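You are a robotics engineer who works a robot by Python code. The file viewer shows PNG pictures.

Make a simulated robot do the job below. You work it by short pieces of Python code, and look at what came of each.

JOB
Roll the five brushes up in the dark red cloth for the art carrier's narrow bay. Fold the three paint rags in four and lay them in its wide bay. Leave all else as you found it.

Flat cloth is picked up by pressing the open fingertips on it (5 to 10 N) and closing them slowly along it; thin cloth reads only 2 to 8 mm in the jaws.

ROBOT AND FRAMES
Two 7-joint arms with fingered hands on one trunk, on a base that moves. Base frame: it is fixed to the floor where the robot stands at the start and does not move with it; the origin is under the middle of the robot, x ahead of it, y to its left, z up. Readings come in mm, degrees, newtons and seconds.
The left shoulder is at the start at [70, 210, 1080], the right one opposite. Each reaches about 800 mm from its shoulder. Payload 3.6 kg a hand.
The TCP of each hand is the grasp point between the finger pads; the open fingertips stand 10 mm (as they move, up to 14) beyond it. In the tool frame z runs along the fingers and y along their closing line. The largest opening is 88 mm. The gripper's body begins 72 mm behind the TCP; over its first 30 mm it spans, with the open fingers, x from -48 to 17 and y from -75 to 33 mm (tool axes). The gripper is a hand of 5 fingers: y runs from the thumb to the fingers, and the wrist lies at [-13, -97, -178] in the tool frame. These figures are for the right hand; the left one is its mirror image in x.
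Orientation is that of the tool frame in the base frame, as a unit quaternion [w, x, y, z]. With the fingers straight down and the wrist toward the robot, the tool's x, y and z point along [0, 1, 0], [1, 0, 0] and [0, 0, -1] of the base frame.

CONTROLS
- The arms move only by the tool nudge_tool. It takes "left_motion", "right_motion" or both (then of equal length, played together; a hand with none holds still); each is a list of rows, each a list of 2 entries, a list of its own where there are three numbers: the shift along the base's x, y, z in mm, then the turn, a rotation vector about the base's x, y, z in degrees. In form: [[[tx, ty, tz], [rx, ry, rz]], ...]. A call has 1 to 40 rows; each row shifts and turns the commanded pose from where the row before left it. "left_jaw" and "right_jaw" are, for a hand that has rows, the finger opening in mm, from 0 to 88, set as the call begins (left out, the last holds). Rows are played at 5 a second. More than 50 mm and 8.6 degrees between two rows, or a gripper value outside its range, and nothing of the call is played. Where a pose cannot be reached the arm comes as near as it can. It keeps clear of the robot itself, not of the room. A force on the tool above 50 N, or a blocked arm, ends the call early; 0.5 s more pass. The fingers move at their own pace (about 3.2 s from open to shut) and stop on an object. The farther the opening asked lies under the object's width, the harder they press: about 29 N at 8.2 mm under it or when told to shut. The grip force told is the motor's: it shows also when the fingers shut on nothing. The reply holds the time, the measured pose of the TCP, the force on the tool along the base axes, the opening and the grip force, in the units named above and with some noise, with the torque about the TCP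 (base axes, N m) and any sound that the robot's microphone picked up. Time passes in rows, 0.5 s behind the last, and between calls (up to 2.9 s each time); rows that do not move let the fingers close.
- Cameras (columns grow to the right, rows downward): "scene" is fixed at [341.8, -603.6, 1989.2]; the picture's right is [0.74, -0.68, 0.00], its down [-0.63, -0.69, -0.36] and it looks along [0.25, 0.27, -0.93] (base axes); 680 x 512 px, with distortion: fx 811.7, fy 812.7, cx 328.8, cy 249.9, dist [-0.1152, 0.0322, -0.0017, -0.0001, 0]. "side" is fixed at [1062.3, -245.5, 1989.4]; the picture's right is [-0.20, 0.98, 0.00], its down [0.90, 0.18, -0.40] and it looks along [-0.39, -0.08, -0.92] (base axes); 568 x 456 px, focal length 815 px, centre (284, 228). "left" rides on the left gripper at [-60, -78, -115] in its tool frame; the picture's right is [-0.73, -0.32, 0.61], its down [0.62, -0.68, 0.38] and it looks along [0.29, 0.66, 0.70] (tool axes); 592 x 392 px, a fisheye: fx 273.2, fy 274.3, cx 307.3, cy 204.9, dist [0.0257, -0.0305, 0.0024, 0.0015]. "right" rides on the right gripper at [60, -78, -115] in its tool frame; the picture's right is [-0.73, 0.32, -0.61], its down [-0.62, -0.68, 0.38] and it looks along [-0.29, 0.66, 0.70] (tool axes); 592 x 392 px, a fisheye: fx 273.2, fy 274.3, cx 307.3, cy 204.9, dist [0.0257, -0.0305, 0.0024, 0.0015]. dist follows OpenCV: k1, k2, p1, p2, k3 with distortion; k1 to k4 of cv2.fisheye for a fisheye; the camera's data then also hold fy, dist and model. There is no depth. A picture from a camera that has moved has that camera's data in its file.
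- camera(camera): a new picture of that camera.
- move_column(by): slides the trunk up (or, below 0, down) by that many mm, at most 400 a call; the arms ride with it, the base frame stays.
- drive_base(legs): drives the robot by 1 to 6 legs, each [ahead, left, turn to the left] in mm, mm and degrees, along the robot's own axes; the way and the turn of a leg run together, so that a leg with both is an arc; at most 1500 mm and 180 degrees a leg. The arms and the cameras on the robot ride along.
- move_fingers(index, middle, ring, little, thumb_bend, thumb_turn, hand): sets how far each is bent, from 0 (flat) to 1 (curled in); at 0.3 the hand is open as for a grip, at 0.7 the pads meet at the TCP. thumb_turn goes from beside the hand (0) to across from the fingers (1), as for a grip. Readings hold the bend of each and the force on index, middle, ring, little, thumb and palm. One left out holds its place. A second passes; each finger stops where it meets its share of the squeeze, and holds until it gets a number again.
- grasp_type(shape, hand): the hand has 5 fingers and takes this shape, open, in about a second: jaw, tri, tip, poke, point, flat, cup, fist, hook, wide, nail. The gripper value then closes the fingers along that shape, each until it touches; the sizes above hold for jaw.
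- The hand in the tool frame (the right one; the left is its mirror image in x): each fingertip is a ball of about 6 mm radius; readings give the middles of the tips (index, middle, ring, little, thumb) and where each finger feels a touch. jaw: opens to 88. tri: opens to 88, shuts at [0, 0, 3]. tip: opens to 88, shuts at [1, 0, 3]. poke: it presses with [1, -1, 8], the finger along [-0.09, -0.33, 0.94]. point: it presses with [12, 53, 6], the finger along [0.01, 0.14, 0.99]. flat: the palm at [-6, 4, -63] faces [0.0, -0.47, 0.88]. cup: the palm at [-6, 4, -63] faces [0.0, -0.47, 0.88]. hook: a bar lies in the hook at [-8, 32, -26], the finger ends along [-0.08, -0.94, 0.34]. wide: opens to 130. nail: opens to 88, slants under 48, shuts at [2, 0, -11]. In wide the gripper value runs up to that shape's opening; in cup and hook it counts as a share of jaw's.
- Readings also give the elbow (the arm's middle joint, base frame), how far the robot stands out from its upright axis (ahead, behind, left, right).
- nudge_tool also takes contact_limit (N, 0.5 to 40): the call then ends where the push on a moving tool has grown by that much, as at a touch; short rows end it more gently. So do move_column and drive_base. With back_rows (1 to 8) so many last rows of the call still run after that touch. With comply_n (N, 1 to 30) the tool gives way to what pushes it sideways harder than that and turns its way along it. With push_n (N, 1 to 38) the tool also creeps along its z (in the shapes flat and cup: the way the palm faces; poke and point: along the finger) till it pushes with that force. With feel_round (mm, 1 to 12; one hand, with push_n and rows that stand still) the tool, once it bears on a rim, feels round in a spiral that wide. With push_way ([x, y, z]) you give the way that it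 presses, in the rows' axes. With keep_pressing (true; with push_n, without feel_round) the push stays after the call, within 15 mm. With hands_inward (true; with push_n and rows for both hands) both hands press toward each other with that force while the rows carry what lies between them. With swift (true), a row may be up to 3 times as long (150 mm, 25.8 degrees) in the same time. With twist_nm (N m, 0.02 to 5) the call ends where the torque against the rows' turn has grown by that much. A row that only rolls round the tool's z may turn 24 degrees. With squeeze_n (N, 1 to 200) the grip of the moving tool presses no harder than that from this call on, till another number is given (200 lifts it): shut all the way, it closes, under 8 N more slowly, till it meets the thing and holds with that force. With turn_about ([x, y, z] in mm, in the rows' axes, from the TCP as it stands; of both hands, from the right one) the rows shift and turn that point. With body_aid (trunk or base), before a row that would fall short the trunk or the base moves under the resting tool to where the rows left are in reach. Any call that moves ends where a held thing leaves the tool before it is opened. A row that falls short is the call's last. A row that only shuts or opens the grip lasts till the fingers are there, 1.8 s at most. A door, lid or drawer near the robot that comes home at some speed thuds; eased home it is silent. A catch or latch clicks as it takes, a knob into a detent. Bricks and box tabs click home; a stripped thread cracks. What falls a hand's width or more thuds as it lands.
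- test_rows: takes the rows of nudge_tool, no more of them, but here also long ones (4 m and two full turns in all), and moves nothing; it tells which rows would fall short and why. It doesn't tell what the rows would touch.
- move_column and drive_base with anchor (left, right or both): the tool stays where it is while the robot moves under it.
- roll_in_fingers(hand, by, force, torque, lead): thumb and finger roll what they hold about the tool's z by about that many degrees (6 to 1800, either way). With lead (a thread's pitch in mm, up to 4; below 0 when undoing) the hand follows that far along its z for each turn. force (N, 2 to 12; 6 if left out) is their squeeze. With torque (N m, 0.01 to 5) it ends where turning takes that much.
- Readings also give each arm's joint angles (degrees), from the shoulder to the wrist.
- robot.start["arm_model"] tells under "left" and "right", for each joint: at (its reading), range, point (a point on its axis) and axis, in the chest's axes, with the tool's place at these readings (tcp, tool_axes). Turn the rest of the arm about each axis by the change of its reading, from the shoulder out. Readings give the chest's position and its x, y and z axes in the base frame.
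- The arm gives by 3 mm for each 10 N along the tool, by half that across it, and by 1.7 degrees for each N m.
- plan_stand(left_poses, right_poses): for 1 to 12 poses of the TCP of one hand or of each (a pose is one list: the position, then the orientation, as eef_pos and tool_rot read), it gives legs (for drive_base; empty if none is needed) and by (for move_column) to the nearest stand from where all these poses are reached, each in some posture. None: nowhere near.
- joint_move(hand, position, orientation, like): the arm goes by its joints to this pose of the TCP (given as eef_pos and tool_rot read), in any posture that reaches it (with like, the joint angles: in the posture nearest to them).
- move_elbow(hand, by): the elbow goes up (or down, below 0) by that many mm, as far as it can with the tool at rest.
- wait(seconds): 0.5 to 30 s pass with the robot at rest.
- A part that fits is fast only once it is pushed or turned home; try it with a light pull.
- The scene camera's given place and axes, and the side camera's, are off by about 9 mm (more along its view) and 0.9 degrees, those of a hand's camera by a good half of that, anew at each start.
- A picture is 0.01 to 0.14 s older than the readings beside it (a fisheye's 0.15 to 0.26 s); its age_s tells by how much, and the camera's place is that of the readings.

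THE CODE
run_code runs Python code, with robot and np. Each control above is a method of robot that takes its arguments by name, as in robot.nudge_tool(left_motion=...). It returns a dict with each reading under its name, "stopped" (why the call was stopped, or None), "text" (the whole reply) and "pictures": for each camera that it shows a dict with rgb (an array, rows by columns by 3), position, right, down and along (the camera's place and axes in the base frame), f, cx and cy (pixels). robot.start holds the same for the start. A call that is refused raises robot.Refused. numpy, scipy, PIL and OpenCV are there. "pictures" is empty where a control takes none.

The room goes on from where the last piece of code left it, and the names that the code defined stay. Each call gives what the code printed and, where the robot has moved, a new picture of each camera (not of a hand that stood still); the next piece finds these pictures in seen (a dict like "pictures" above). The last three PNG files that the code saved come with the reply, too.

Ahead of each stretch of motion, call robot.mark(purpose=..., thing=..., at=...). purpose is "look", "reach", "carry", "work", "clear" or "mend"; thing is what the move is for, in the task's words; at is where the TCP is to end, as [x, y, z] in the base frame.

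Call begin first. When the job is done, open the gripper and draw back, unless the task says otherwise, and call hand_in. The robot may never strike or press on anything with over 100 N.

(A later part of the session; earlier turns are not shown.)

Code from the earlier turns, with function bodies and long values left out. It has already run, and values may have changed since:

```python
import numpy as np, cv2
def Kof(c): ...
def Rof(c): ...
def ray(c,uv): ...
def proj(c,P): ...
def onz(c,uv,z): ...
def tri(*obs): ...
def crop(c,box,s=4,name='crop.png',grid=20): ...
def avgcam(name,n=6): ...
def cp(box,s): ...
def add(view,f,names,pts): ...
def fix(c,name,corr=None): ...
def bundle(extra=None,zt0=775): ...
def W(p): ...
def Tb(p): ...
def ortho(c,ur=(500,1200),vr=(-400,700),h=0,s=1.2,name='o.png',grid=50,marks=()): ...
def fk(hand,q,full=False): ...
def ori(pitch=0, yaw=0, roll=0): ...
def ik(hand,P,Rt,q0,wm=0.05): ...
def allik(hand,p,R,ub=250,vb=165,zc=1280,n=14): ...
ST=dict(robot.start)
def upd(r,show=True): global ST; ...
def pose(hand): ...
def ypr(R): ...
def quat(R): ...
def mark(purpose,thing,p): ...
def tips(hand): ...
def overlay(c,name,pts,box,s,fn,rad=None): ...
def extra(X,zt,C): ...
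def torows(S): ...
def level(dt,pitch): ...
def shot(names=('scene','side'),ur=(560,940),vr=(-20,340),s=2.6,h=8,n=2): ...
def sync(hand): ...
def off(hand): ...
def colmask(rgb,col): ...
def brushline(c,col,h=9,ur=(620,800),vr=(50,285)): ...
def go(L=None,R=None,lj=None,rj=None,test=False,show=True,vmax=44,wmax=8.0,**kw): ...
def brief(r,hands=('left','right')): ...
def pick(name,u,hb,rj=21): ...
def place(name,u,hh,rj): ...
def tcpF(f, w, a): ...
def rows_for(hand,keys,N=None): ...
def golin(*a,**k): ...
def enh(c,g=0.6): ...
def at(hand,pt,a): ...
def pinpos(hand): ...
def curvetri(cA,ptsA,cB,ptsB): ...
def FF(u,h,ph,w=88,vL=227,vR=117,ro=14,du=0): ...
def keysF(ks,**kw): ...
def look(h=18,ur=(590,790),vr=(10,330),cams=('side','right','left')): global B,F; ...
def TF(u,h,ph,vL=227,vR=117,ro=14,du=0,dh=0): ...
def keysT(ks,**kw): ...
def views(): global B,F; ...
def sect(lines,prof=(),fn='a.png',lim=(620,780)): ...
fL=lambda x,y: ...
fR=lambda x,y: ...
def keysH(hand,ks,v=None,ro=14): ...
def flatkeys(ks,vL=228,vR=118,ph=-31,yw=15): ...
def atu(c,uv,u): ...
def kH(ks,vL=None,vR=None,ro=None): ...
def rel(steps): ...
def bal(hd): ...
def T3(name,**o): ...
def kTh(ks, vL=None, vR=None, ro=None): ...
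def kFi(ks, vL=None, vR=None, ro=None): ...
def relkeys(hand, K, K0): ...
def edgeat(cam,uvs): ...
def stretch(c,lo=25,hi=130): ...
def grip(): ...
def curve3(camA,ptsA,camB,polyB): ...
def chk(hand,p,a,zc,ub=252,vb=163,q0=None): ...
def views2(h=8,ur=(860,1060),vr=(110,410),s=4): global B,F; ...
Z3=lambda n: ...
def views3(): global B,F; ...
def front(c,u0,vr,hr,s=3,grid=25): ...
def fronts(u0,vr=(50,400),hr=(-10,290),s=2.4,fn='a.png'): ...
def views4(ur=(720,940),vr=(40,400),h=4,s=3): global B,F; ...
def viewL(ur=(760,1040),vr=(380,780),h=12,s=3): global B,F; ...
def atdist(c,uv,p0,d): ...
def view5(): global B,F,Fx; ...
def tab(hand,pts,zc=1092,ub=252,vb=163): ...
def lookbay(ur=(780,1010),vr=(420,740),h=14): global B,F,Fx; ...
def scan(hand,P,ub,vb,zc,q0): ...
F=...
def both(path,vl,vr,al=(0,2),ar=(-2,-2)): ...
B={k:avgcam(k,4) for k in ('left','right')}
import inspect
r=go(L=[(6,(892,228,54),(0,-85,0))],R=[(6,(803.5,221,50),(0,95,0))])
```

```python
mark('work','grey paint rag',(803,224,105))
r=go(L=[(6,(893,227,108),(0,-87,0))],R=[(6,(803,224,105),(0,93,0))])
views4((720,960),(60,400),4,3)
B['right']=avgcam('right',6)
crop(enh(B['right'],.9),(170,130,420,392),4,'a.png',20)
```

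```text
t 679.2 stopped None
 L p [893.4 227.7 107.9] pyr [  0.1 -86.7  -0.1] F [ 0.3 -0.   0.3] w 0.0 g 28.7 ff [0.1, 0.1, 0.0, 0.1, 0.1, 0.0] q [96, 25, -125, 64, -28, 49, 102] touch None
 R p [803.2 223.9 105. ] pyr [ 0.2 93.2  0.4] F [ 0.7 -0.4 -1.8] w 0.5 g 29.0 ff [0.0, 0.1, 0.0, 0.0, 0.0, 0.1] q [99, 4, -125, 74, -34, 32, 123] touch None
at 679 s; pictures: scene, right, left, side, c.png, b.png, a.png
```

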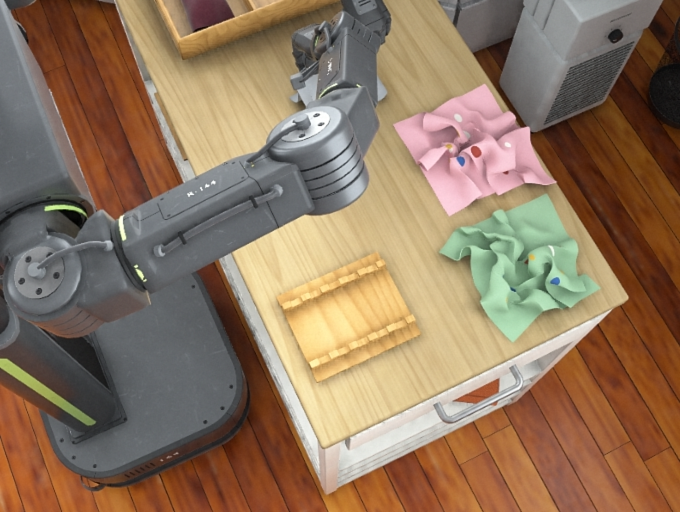

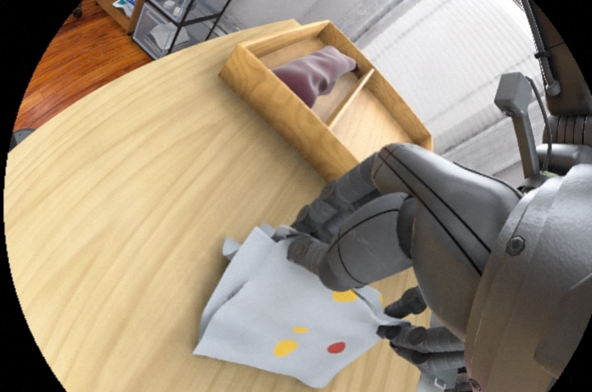

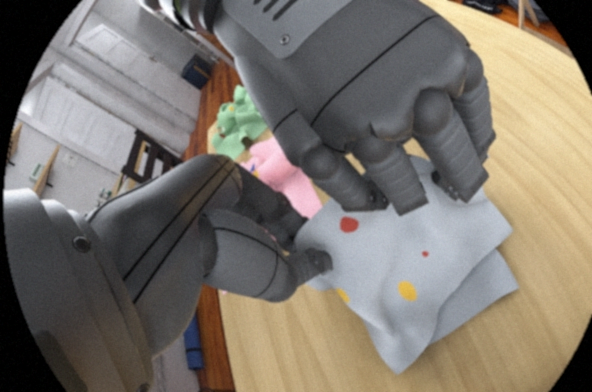

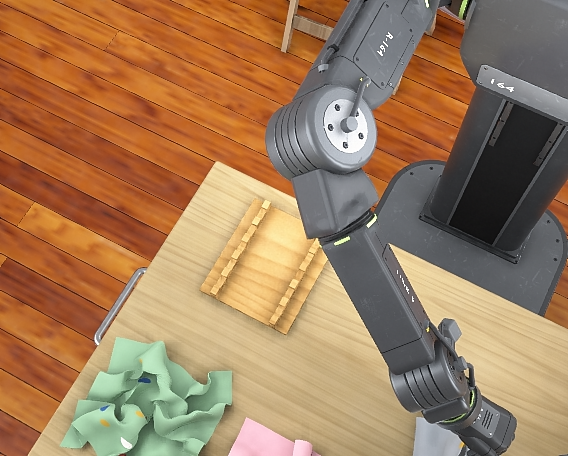

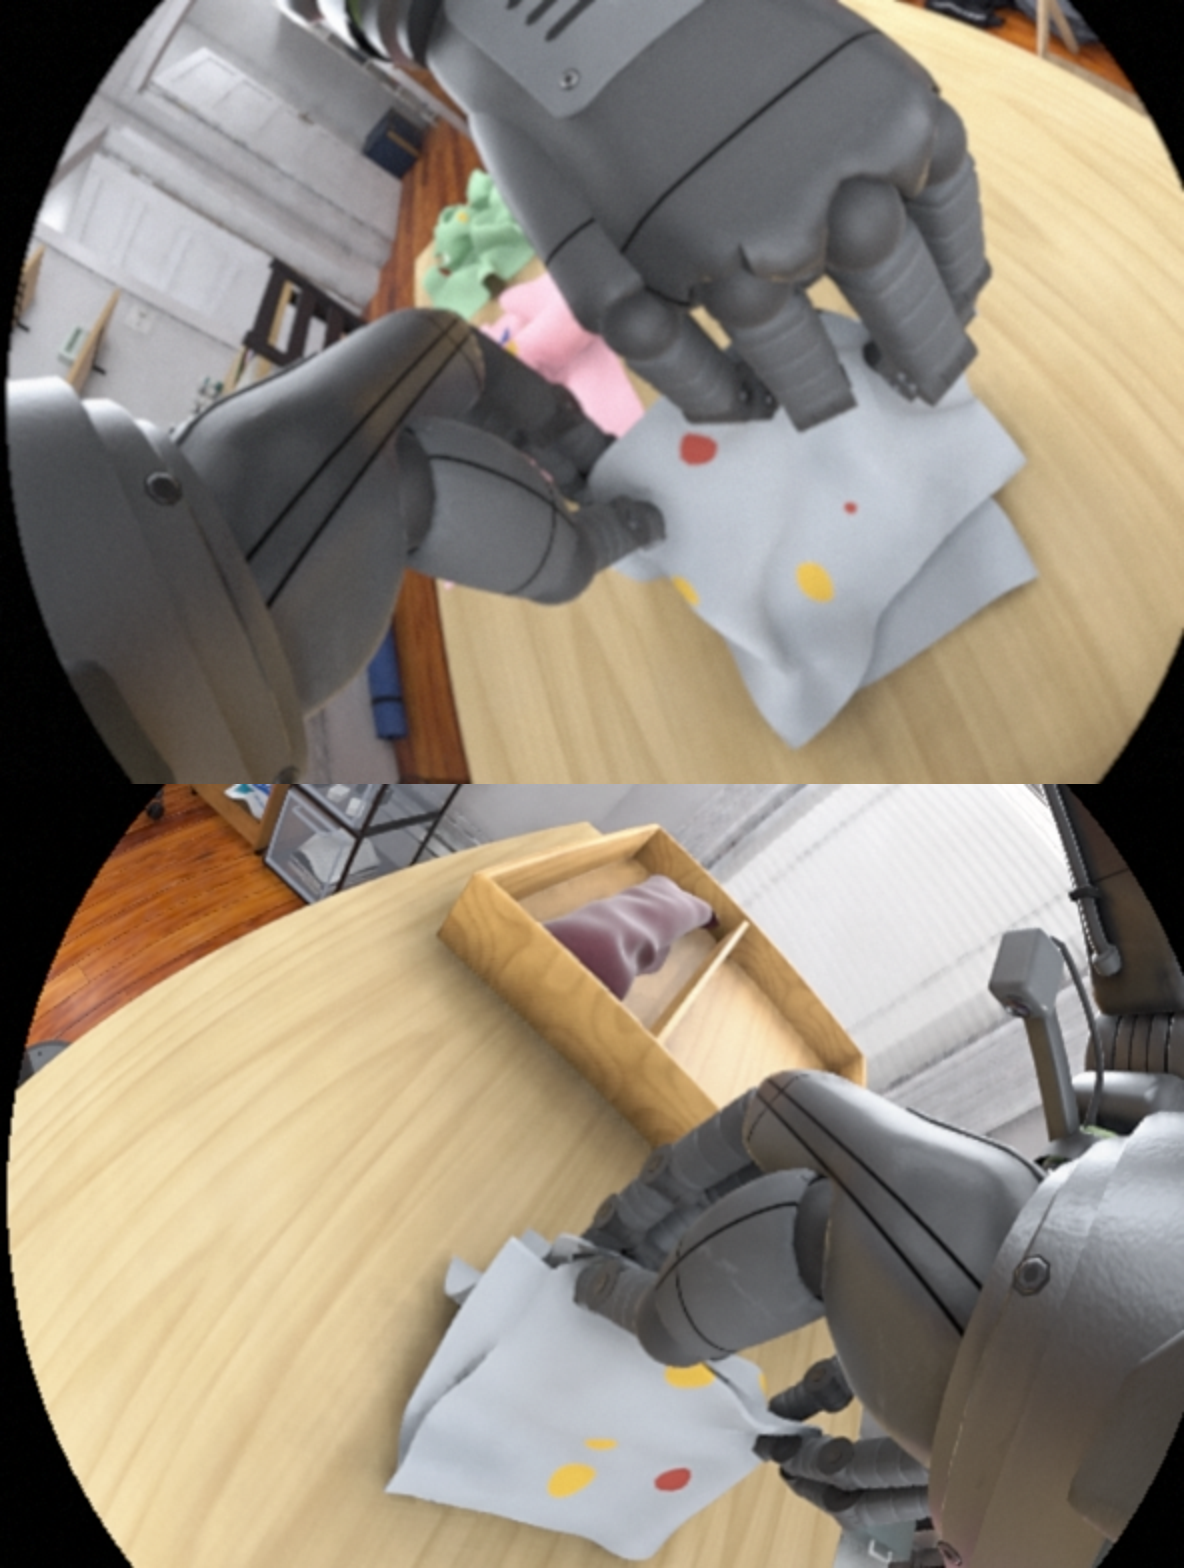

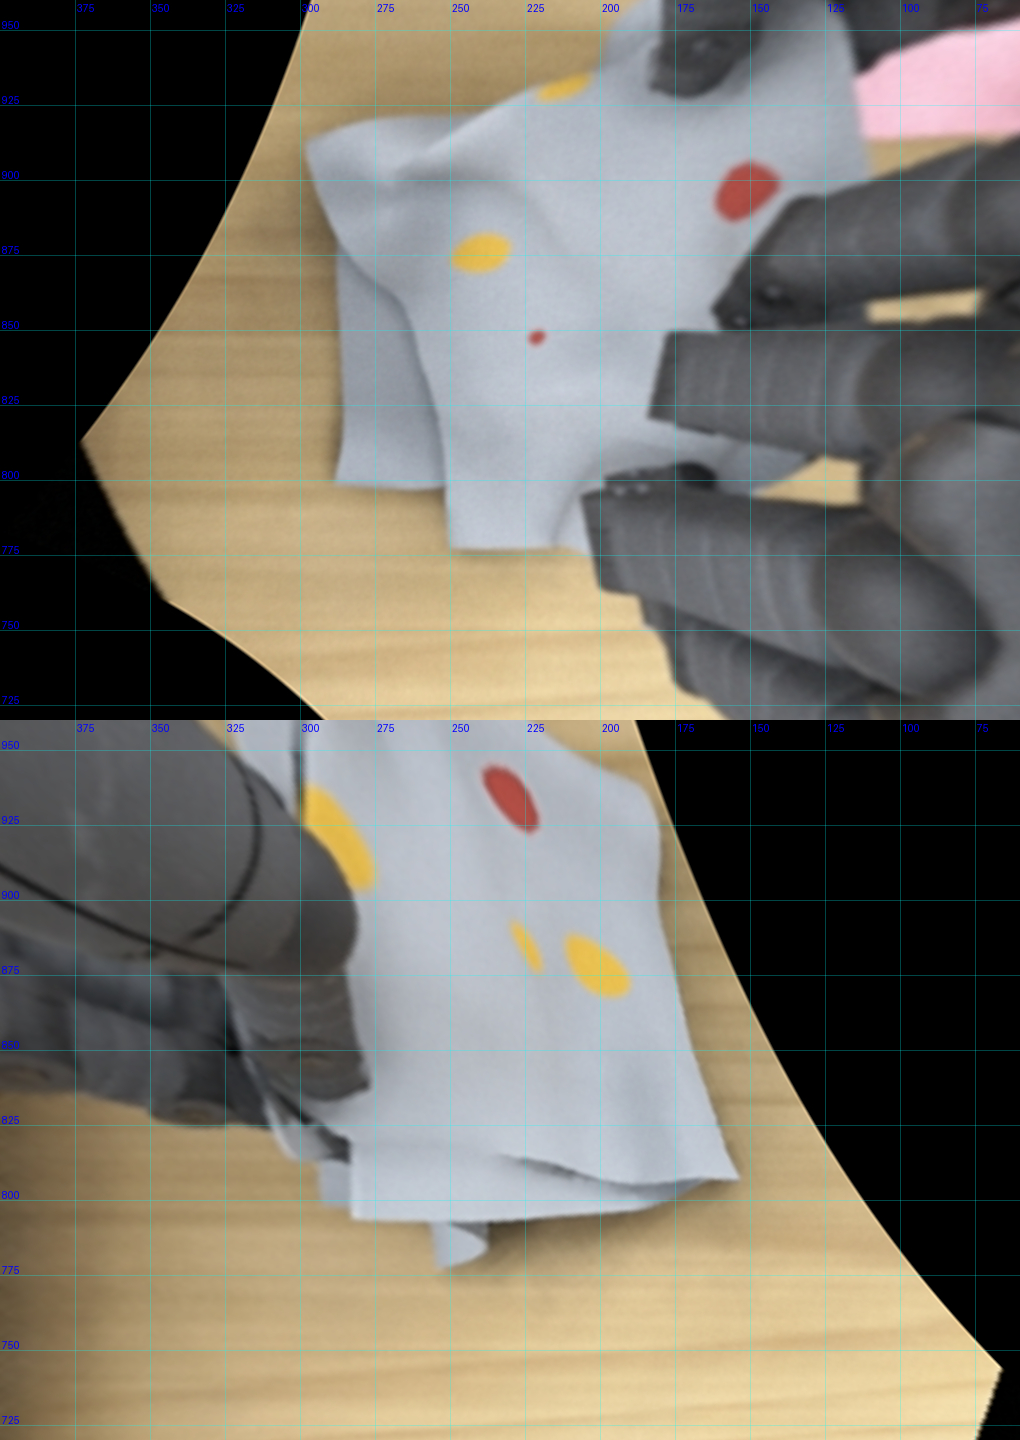

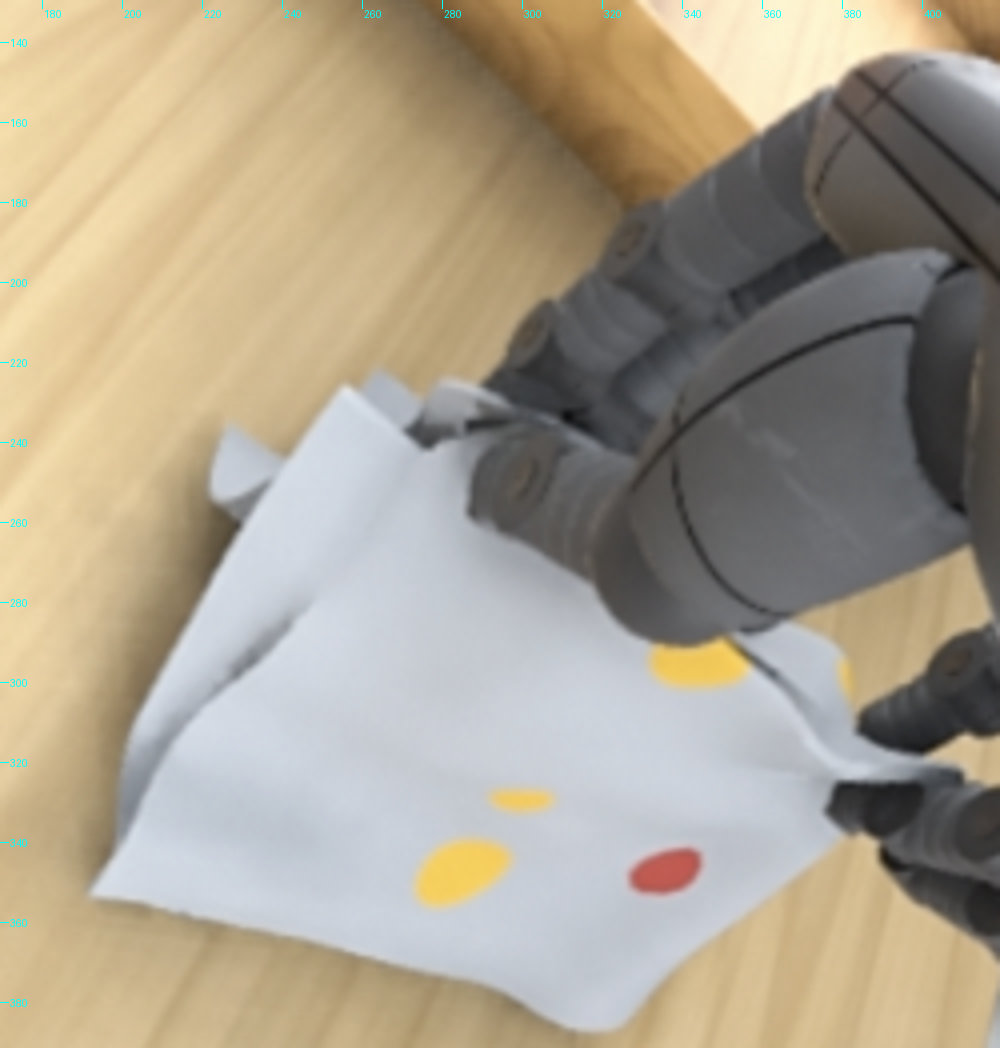

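```python
qL=ST['left_joint angles']; qR=ST['right_joint angles']
print(ST['chest position'],ST['robot x, y, heading'],ST['trunk travel left (down, up)'])
def pathk(vend,uL=926,uR=836,rl=0):
    P=[(372,162),(410,150),(450,125),(500,108),(560,100),(vend-70,88),(vend-30,66),(vend,46)]
    return [((uL,v,h),(0,-90,rl)) for v,h in P],[((uR,v,h),(0,90,0)) for v,h in P]
for zc in (1150,1190):
  for vb in (480,500,520):
    for rl in (0,8):
        PL,PR=pathk(688,rl=rl)
        print(zc,vb,rl,'L',scan('left',PL,301,vb,zc,qL))
    print('      R',scan('right',PR,301,vb,zc,qR))
```

```text
[324.2, 27.1, 1185.5] [318.5, 28.0, -17.4] [-721.0, 219.0]
1150 480 0 L [(7, 7, 11), (0, 10, 20), (0, 15, 33), (0, 17, 41), (0, 16, 45), (0, 14, 44), (0, 12, 39), (0, 8, 32)]
1150 480 8 L [(0, 17, 34), (0, 25, 44), (0, 27, 51), (0, 29, 55), (0, 27, 58), (0, 25, 58), (0, 23, 54), (0, 21, 50)]
      R [(0, 26, 85), (0, 31, 85), (0, 33, 82), (0, 35, 78), (0, 34, 71), (0, 23, 60), (0, 15, 48), (0, 6, 32)]
1150 500 0 L [(12, 5, 11), (3, 8, 11), (0, 14, 27), (0, 17, 38), (0, 17, 44), (0, 15, 44), (0, 13, 40), (0, 11, 34)]
1150 500 8 L [(0, 11, 25), (0, 21, 40), (0, 28, 47), (0, 28, 53), (0, 28, 57), (0, 26, 58), (0, 26, 55), (0, 24, 51)]
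      R [(0, 26, 85), (0, 30, 85), (0, 33, 83), (0, 35, 80), (0, 36, 73), (0, 27, 64), (0, 19, 53), (0, 12, 41)]
1150 520 0 L [(17, 3, 11), (8, 7, 11), (0, 10, 14), (0, 16, 34), (0, 17, 42), (0, 16, 44), (0, 14, 41), (0, 12, 36)]
1150 520 8 L [(3, 3, 11), (0, 17, 33), (0, 25, 43), (0, 29, 51), (0, 29, 56), (0, 28, 58), (0, 25, 56), (0, 25, 52)]
      R [(0, 22, 85), (0, 26, 85), (0, 32, 84), (0, 34, 81), (0, 35, 76), (0, 30, 67), (0, 22, 58), (0, 17, 48)]
1190 480 0 L [(9, 7, 11), (1, 9, 11), (0, 16, 28), (0, 18, 36), (0, 17, 40), (0, 15, 38), (0, 11, 31), (0, 3, 12)]
1190 480 8 L [(0, 16, 32), (0, 25, 42), (0, 29, 48), (0, 31, 52), (0, 28, 55), (0, 27, 54), (0, 25, 49), (0, 22, 43)]
      R [(0, 31, 84), (0, 33, 83), (0, 34, 80), (0, 33, 75), (0, 32, 68), (0, 22, 56), (0, 13, 41), (1, 0, 19)]
1190 500 0 L [(14, 5, 11), (5, 8, 11), (0, 13, 18), (0, 17, 32), (0, 17, 39), (0, 16, 39), (0, 13, 33), (0, 8, 21)]
1190 500 8 L [(0, 9, 21), (0, 20, 37), (0, 28, 44), (0, 30, 50), (0, 29, 54), (0, 28, 54), (0, 26, 50), (0, 23, 45)]
      R [(0, 29, 84), (0, 31, 84), (0, 34, 81), (0, 36, 77), (0, 35, 70), (0, 25, 60), (0, 18, 48), (0, 8, 33)]
1190 520 0 L [(19, 3, 11), (10, 7, 11), (3, 9, 11), (0, 16, 27), (0, 18, 37), (0, 17, 39), (0, 14, 34), (0, 11, 25)]
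1190 520 8 L [(4, 3, 11), (0, 15, 30), (0, 24, 40), (0, 30, 47), (0, 29, 53), (0, 28, 54), (0, 27, 51), (0, 26, 46)]
      R [(0, 26, 84), (0, 31, 84), (0, 34, 82), (0, 36, 79), (0, 33, 73), (0, 29, 64), (0, 21, 53), (0, 14, 41)]
at 679 s; pictures: none, as the robot has not moved
```

```python
mark('carry','grey paint rag',(836,228,166))
kL=[(4,(903,228,148),(0,-89,4)),(8,(926,228,168),(0,-90,8))]; kR=[(4,(813,226,146),(0,91,0)),(8,(835,228,166),(0,90,0))]
r=go(L=kL,R=kR,test=True)
if 'every row' in r['text']:
    r=go(L=kL,R=kR)
    views3()
```

```text
8 every row is in reach
left fingertips at the last pose, as now bent (base frame): [[945.0, -65.0, 960.0], [956.0, -65.0, 961.0], [974.0, -64.0, 968.0], [984.0, -69.0, 979.0], [949.0, -52.0, 963.0]]
right fingertips at the last pose, as now bent (base frame): [[861.0, -19.0, 957.0], [873.0, -26.0, 958.0], [888.0, -37.0, 962.0], [900.0, -41.0, 973.0], [863.0, -31.0, 962.0]]
t 681.6 stopped None
 L p [926.4 228.3 168.7] pyr [ -0.2 -89.9   7.8] F [-0.4 -0.1  0.6] w 0.0 g 29.3 ff [0.0, 0.0, 0.1, 0.1, 0.0, 0.0] q [101, 25, -122, 61, -30, 52, 98] touch None
 R p [835.1 228.5 166.1] pyr [ 0.1 90.2  0.2] F [ 1.1  0.  -1.3] w 0.5 g 28.6 ff [0.0, 0.1, 0.0, 0.0, 0.1, 0.1] q [104, 3, -123, 68, -31, 40, 126] touch None
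at 682 s; pictures: scene, right, left, side, c.png, a.png
```

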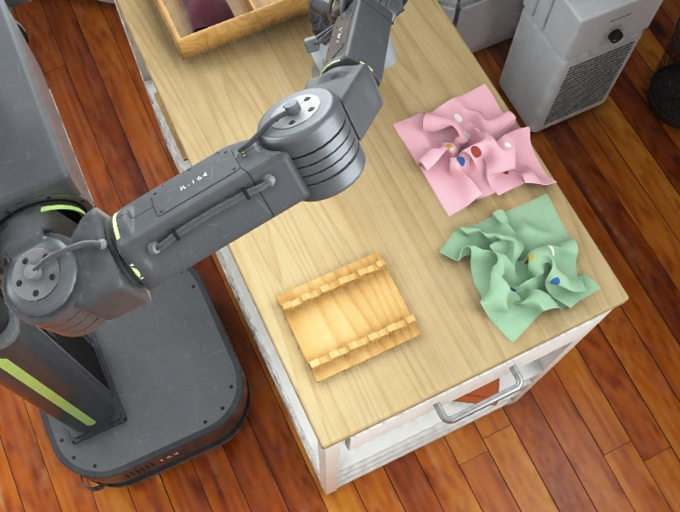

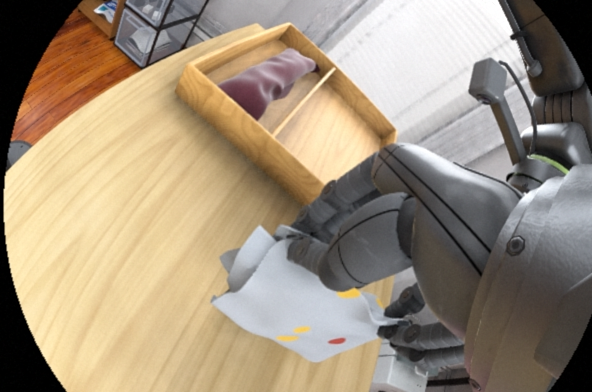

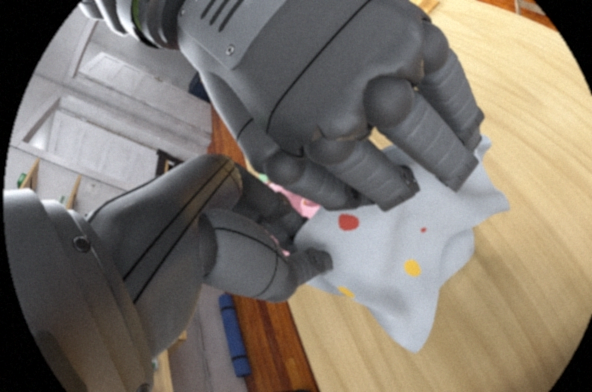

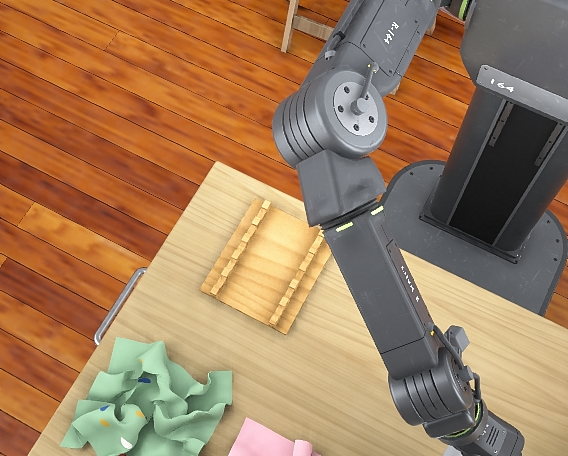

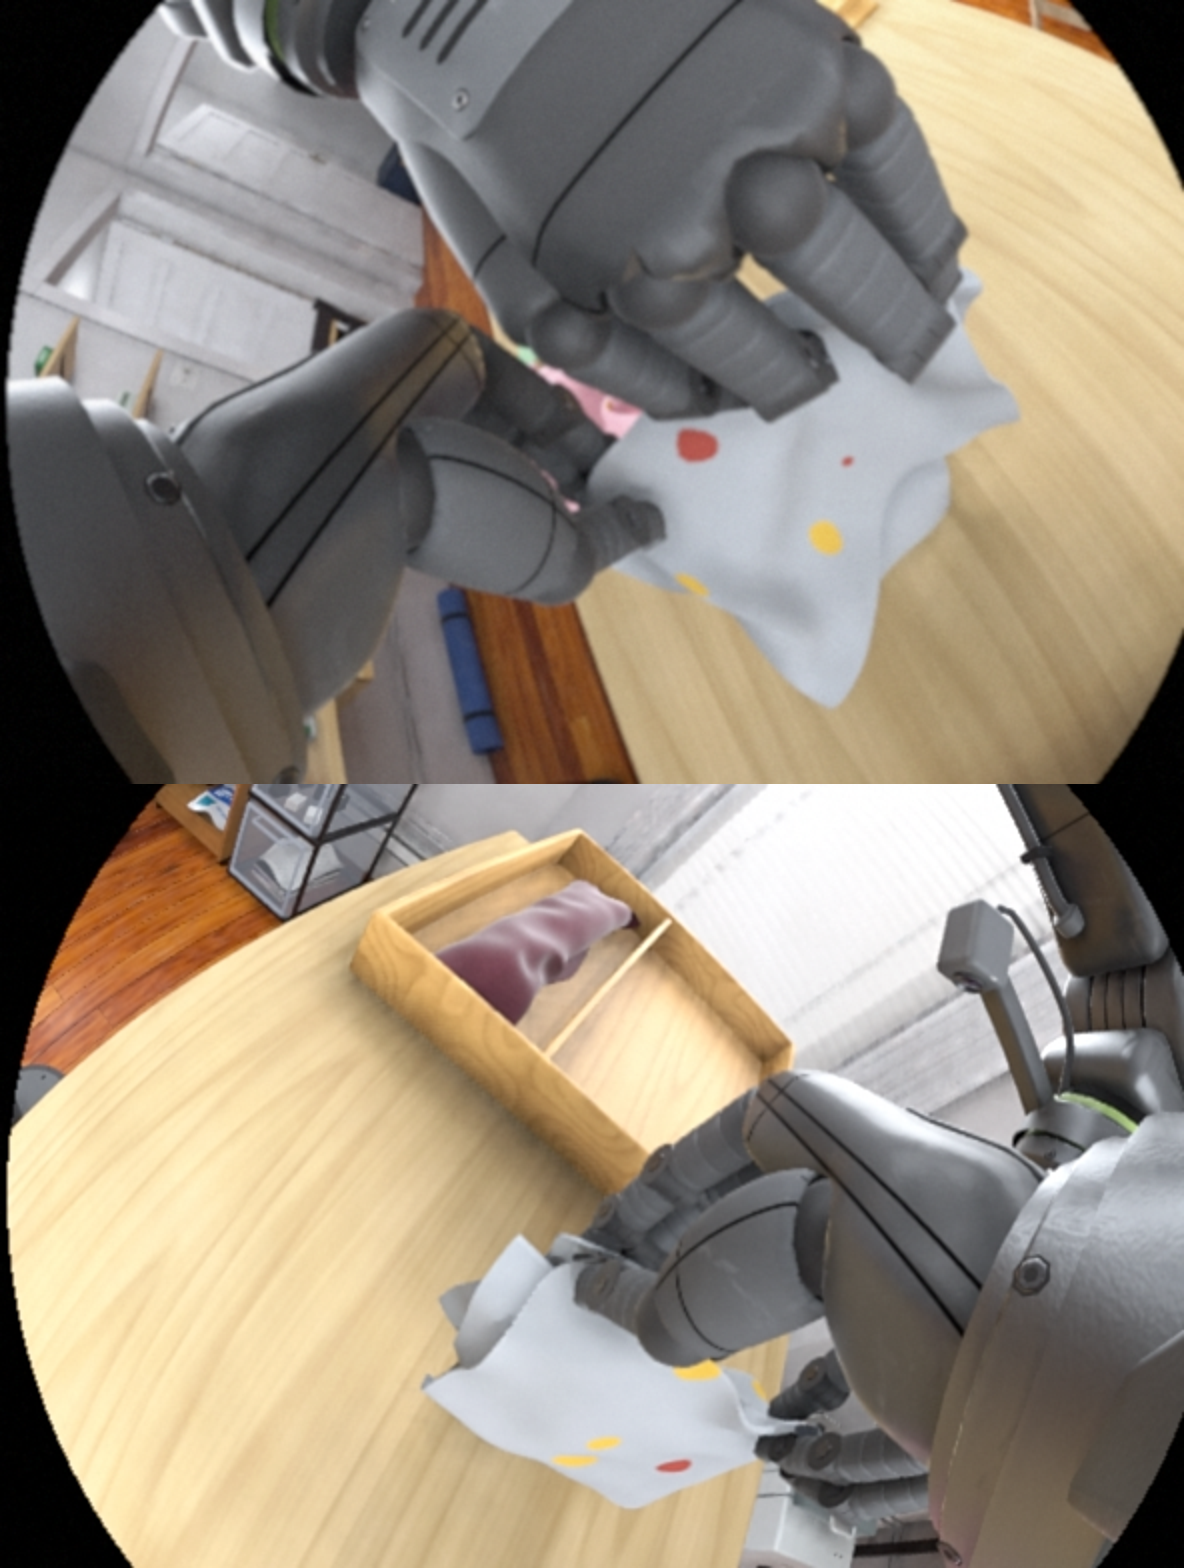

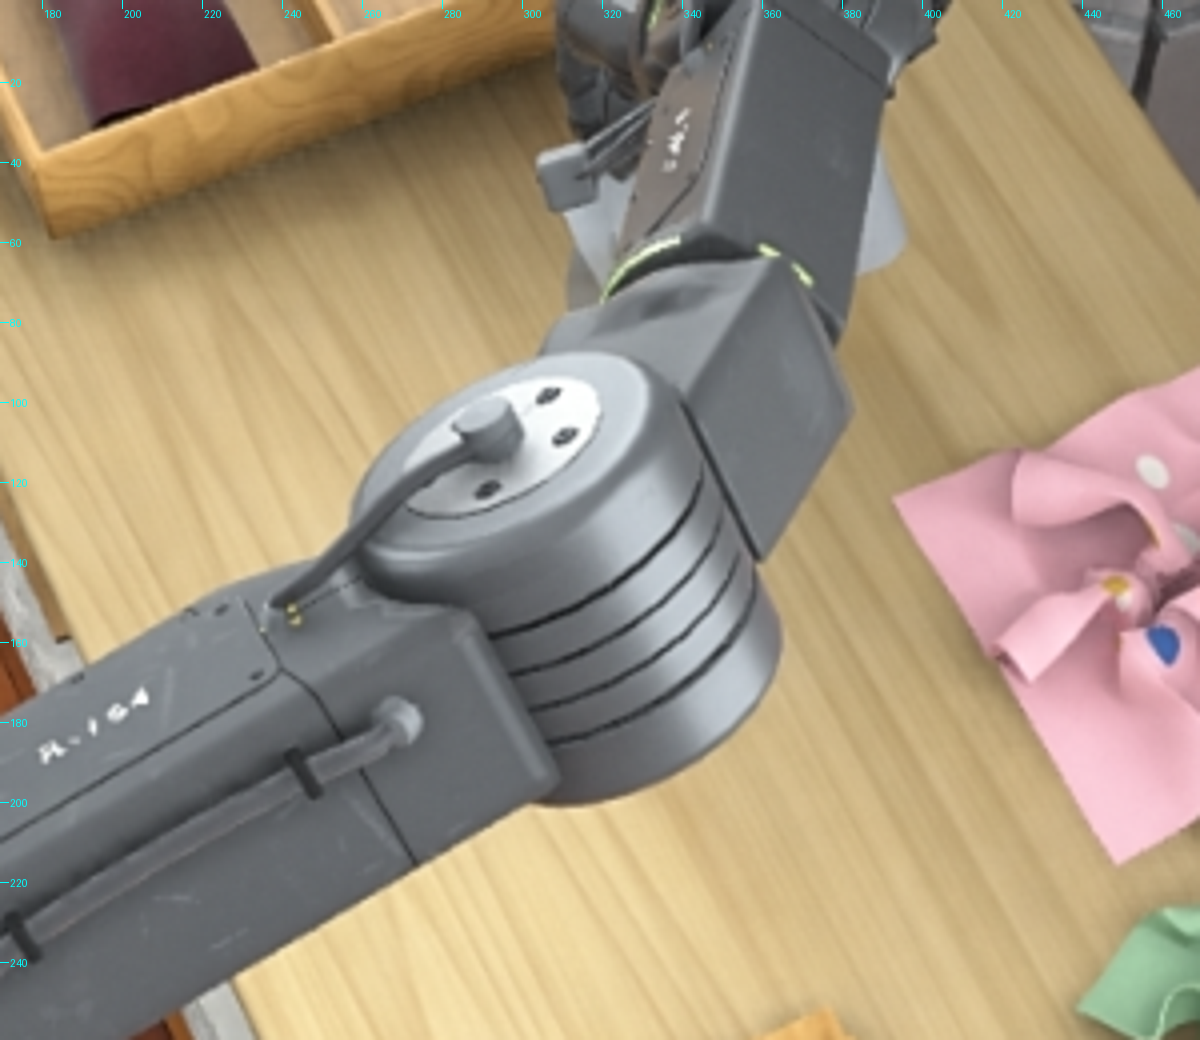

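```python
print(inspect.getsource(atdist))
Fx=F
pl=pose('left')[0]; pr=pose('right')[0]
print(pl,pr)
def rayT(k,uv):
    c=F[k]; 
    # numeric ray via T3-like helper
    return c
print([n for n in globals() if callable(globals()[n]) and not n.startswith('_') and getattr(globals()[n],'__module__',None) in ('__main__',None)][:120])
crop(enh(B['left'],.9),(280,110,540,370),4,'a.png',20)
crop(enh(B['right'],.9),(190,200,430,380),5,'b.png',20)
```

```text
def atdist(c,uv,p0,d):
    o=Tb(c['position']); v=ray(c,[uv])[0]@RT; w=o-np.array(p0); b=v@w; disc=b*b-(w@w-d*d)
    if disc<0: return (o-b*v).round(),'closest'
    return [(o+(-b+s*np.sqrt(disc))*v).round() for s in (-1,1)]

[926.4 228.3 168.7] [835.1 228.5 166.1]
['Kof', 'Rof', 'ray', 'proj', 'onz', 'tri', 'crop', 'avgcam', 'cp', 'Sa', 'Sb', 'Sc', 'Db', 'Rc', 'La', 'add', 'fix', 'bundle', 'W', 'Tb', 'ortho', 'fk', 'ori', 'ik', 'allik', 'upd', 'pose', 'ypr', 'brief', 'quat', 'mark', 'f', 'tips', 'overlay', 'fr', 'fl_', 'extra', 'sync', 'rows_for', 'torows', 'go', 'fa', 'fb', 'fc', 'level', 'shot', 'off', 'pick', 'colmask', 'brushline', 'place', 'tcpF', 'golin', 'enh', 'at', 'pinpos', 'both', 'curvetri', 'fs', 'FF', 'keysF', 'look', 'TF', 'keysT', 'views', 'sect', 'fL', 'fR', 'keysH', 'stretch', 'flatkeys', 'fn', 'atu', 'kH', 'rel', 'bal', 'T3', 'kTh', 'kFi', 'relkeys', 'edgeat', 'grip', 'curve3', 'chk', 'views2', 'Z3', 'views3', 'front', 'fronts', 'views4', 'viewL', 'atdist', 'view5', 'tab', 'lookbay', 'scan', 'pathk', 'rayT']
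at 682 s; pictures: a.png, b.png
```

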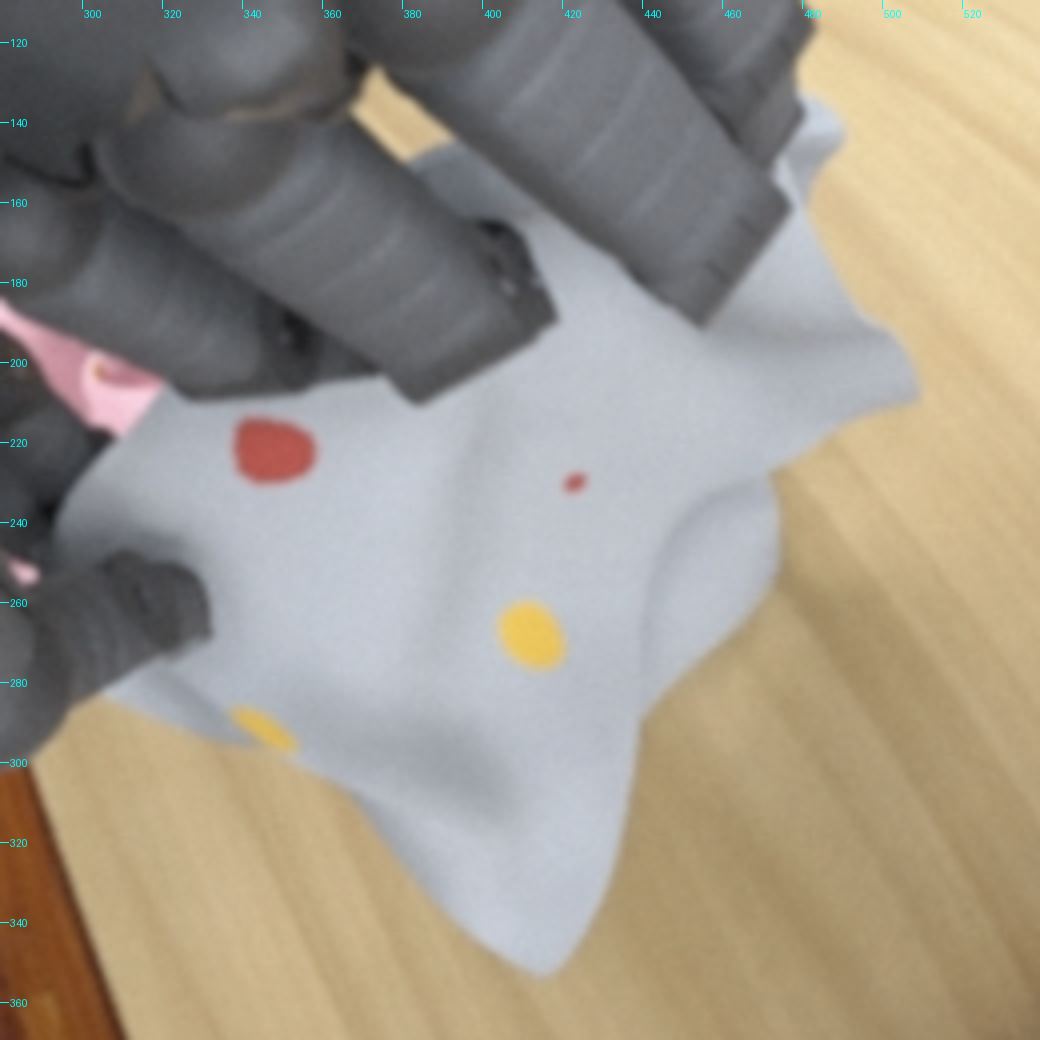

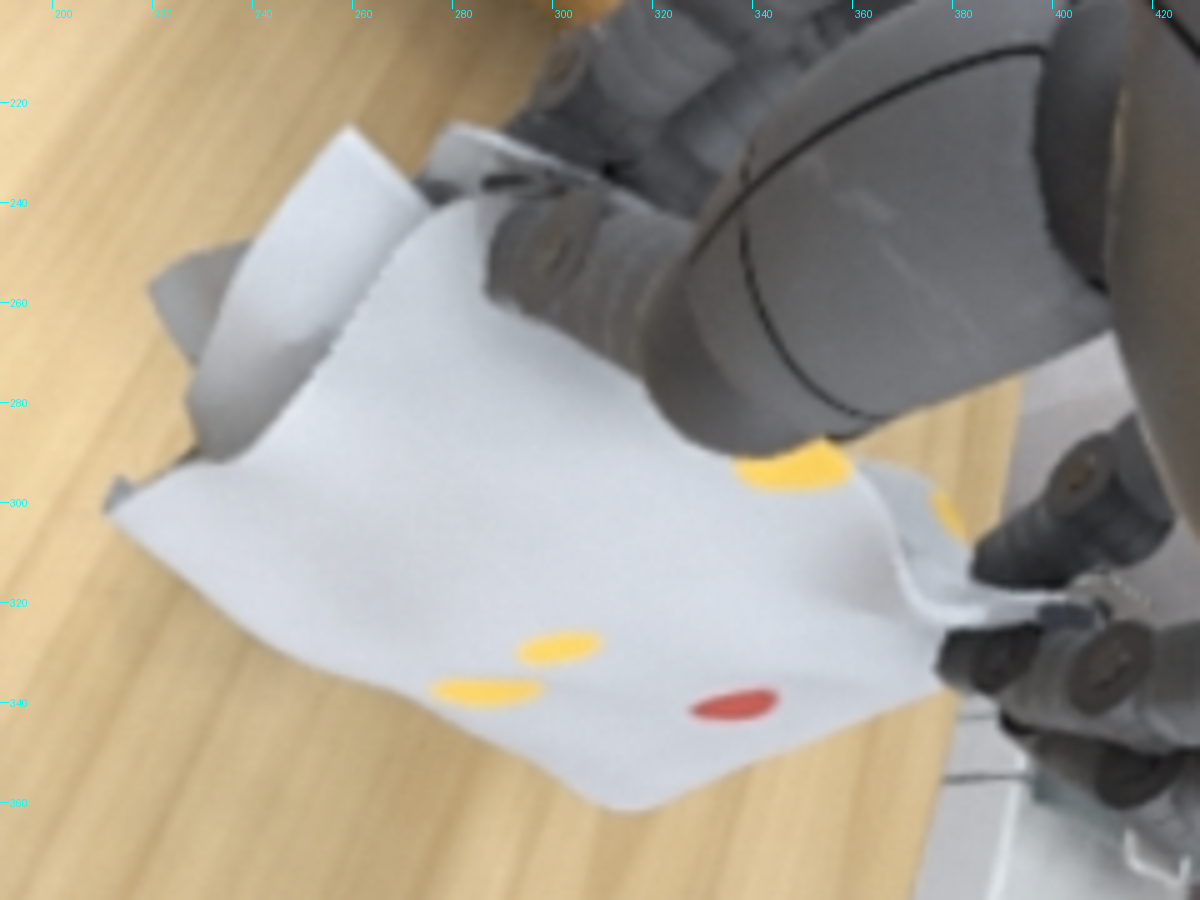

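```python
top=np.array([940,228,182])
for d in (120,130,137): print('lead crease',d,atdist(F['left'],(415,352),top,d),'trail crease',atdist(F['right'],(316,361),top,d))
topn=np.array([820,228,180])
for d in (120,135): print('lead near',d,atdist(F['left'],(508,208),topn,d),'trail near',atdist(F['right'],(211,302),topn,d))
Fx=F
T3('trail crease',right=(316,361),scene=(396,62))
T3('lead near',left=(508,208),right=(220,257))
T3('trail near',left=(489,140),right=(211,302))
```

```text
lead crease 120 [array([866., 302., 240.]), array([936., 290.,  79.])] trail crease [array([838., 168., 204.]), array([948., 205.,  65.])]
lead crease 130 [array([860., 303., 252.]), array([941., 289.,  67.])] trail crease [array([831., 165., 214.]), array([955., 207.,  55.])]
lead crease 137 [array([857., 303., 261.]), array([945., 288.,  59.])] trail crease [array([825., 164., 221.]), array([961., 209.,  48.])]
lead near 120 [array([850., 303., 269.]), array([820., 244.,  61.])] trail near [array([782., 152., 265.]), array([830., 203.,  63.])]
lead near 135 [array([852., 307., 285.]), array([818., 240.,  46.])] trail near [array([778., 148., 280.]), array([833., 207.,  47.])]
trail crease [959.4 210.1  49.3] [1.1, 1.1]
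lead near [816.  243.1  58.6] [1.0, 1.0]
trail near [807.9 201.9  98. ] [13.3, 13.3]
at 682 s; pictures: none, as the robot has not moved
```

```python
mark('carry','grey paint rag',(835,465,100))
r=robot.drive_base(legs=[[0,222,0]],anchor='both'); upd(r); sync('left'); sync('right')
print(r['stopped'],ST['robot x, y, heading'],Tb(ST['chest position']))
P=[(3,270,152),(6,320,137),(9,365,133),(12,405,124),(15,440,110),(18,465,101)]
kL=[(n,(926,v,h+2),(0,-90,8)) for n,v,h in P]; kR=[(n,(835,v,h),(0,90,0)) for n,v,h in P]
t=go(L=kL,R=kR,test=True)
if 'every row' in t['text'] and not r['stopped']:
    r=go(L=kL,R=kR)
views3()
```

```text
t 687.1 stopped None
 L p [927.3 227.1 168.8] pyr [ -0.2 -89.9   8. ] F [-0.   0.1  0.5] w 0.0 g 28.9 ff [0.0, 0.0, 0.0, 0.0, 0.1, 0.1] q [94, -9, -120, 32, -30, 52, 111] touch None
 R p [835.2 227.8 166.1] pyr [ 0.  90.2  0.2] F [ 1.7 -0.2 -0.6] w 0.5 g 28.5 ff [0.0, 0.0, 0.0, 0.0, 0.1, 0.0] q [108, 36, -126, 85, -34, 47, 110] touch None
None [386.3, 236.1, -17.0] [301.6 342.4 389.5]
18 every row is in reach
left fingertips at the last pose, as now bent (base frame): [[1015.0, 163.0, 895.0], [1025.0, 163.0, 896.0], [1044.0, 164.0, 903.0], [1054.0, 159.0, 914.0], [1018.0, 176.0, 898.0]]
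right fingertips at the last pose, as now bent (base frame): [[932.0, 208.0, 892.0], [943.0, 201.0, 894.0], [959.0, 190.0, 897.0], [970.0, 186.0, 909.0], [933.0, 196.0, 898.0]]
t 691.4 stopped None
 L p [925.  466.6 103.6] pyr [ -0.3 -89.9   8.1] F [ 0.1 -1.   0.9] w 0.0 g 29.1 ff [0.0, 0.0, 0.1, 0.0, 0.1, 0.0] q [89, 27, -113, 58, -40, 51, 96] touch None
 R p [835.  466.7 101.2] pyr [ 0.1 90.2  0.3] F [ 0.3 -0.7 -1. ] w 0.5 g 29.0 ff [0.0, 0.0, 0.0, 0.1, 0.1, 0.1] q [94, -1, -122, 62, -37, 38, 125] touch None
at 692 s; pictures: scene, right, left, side, c.png, a.png
```

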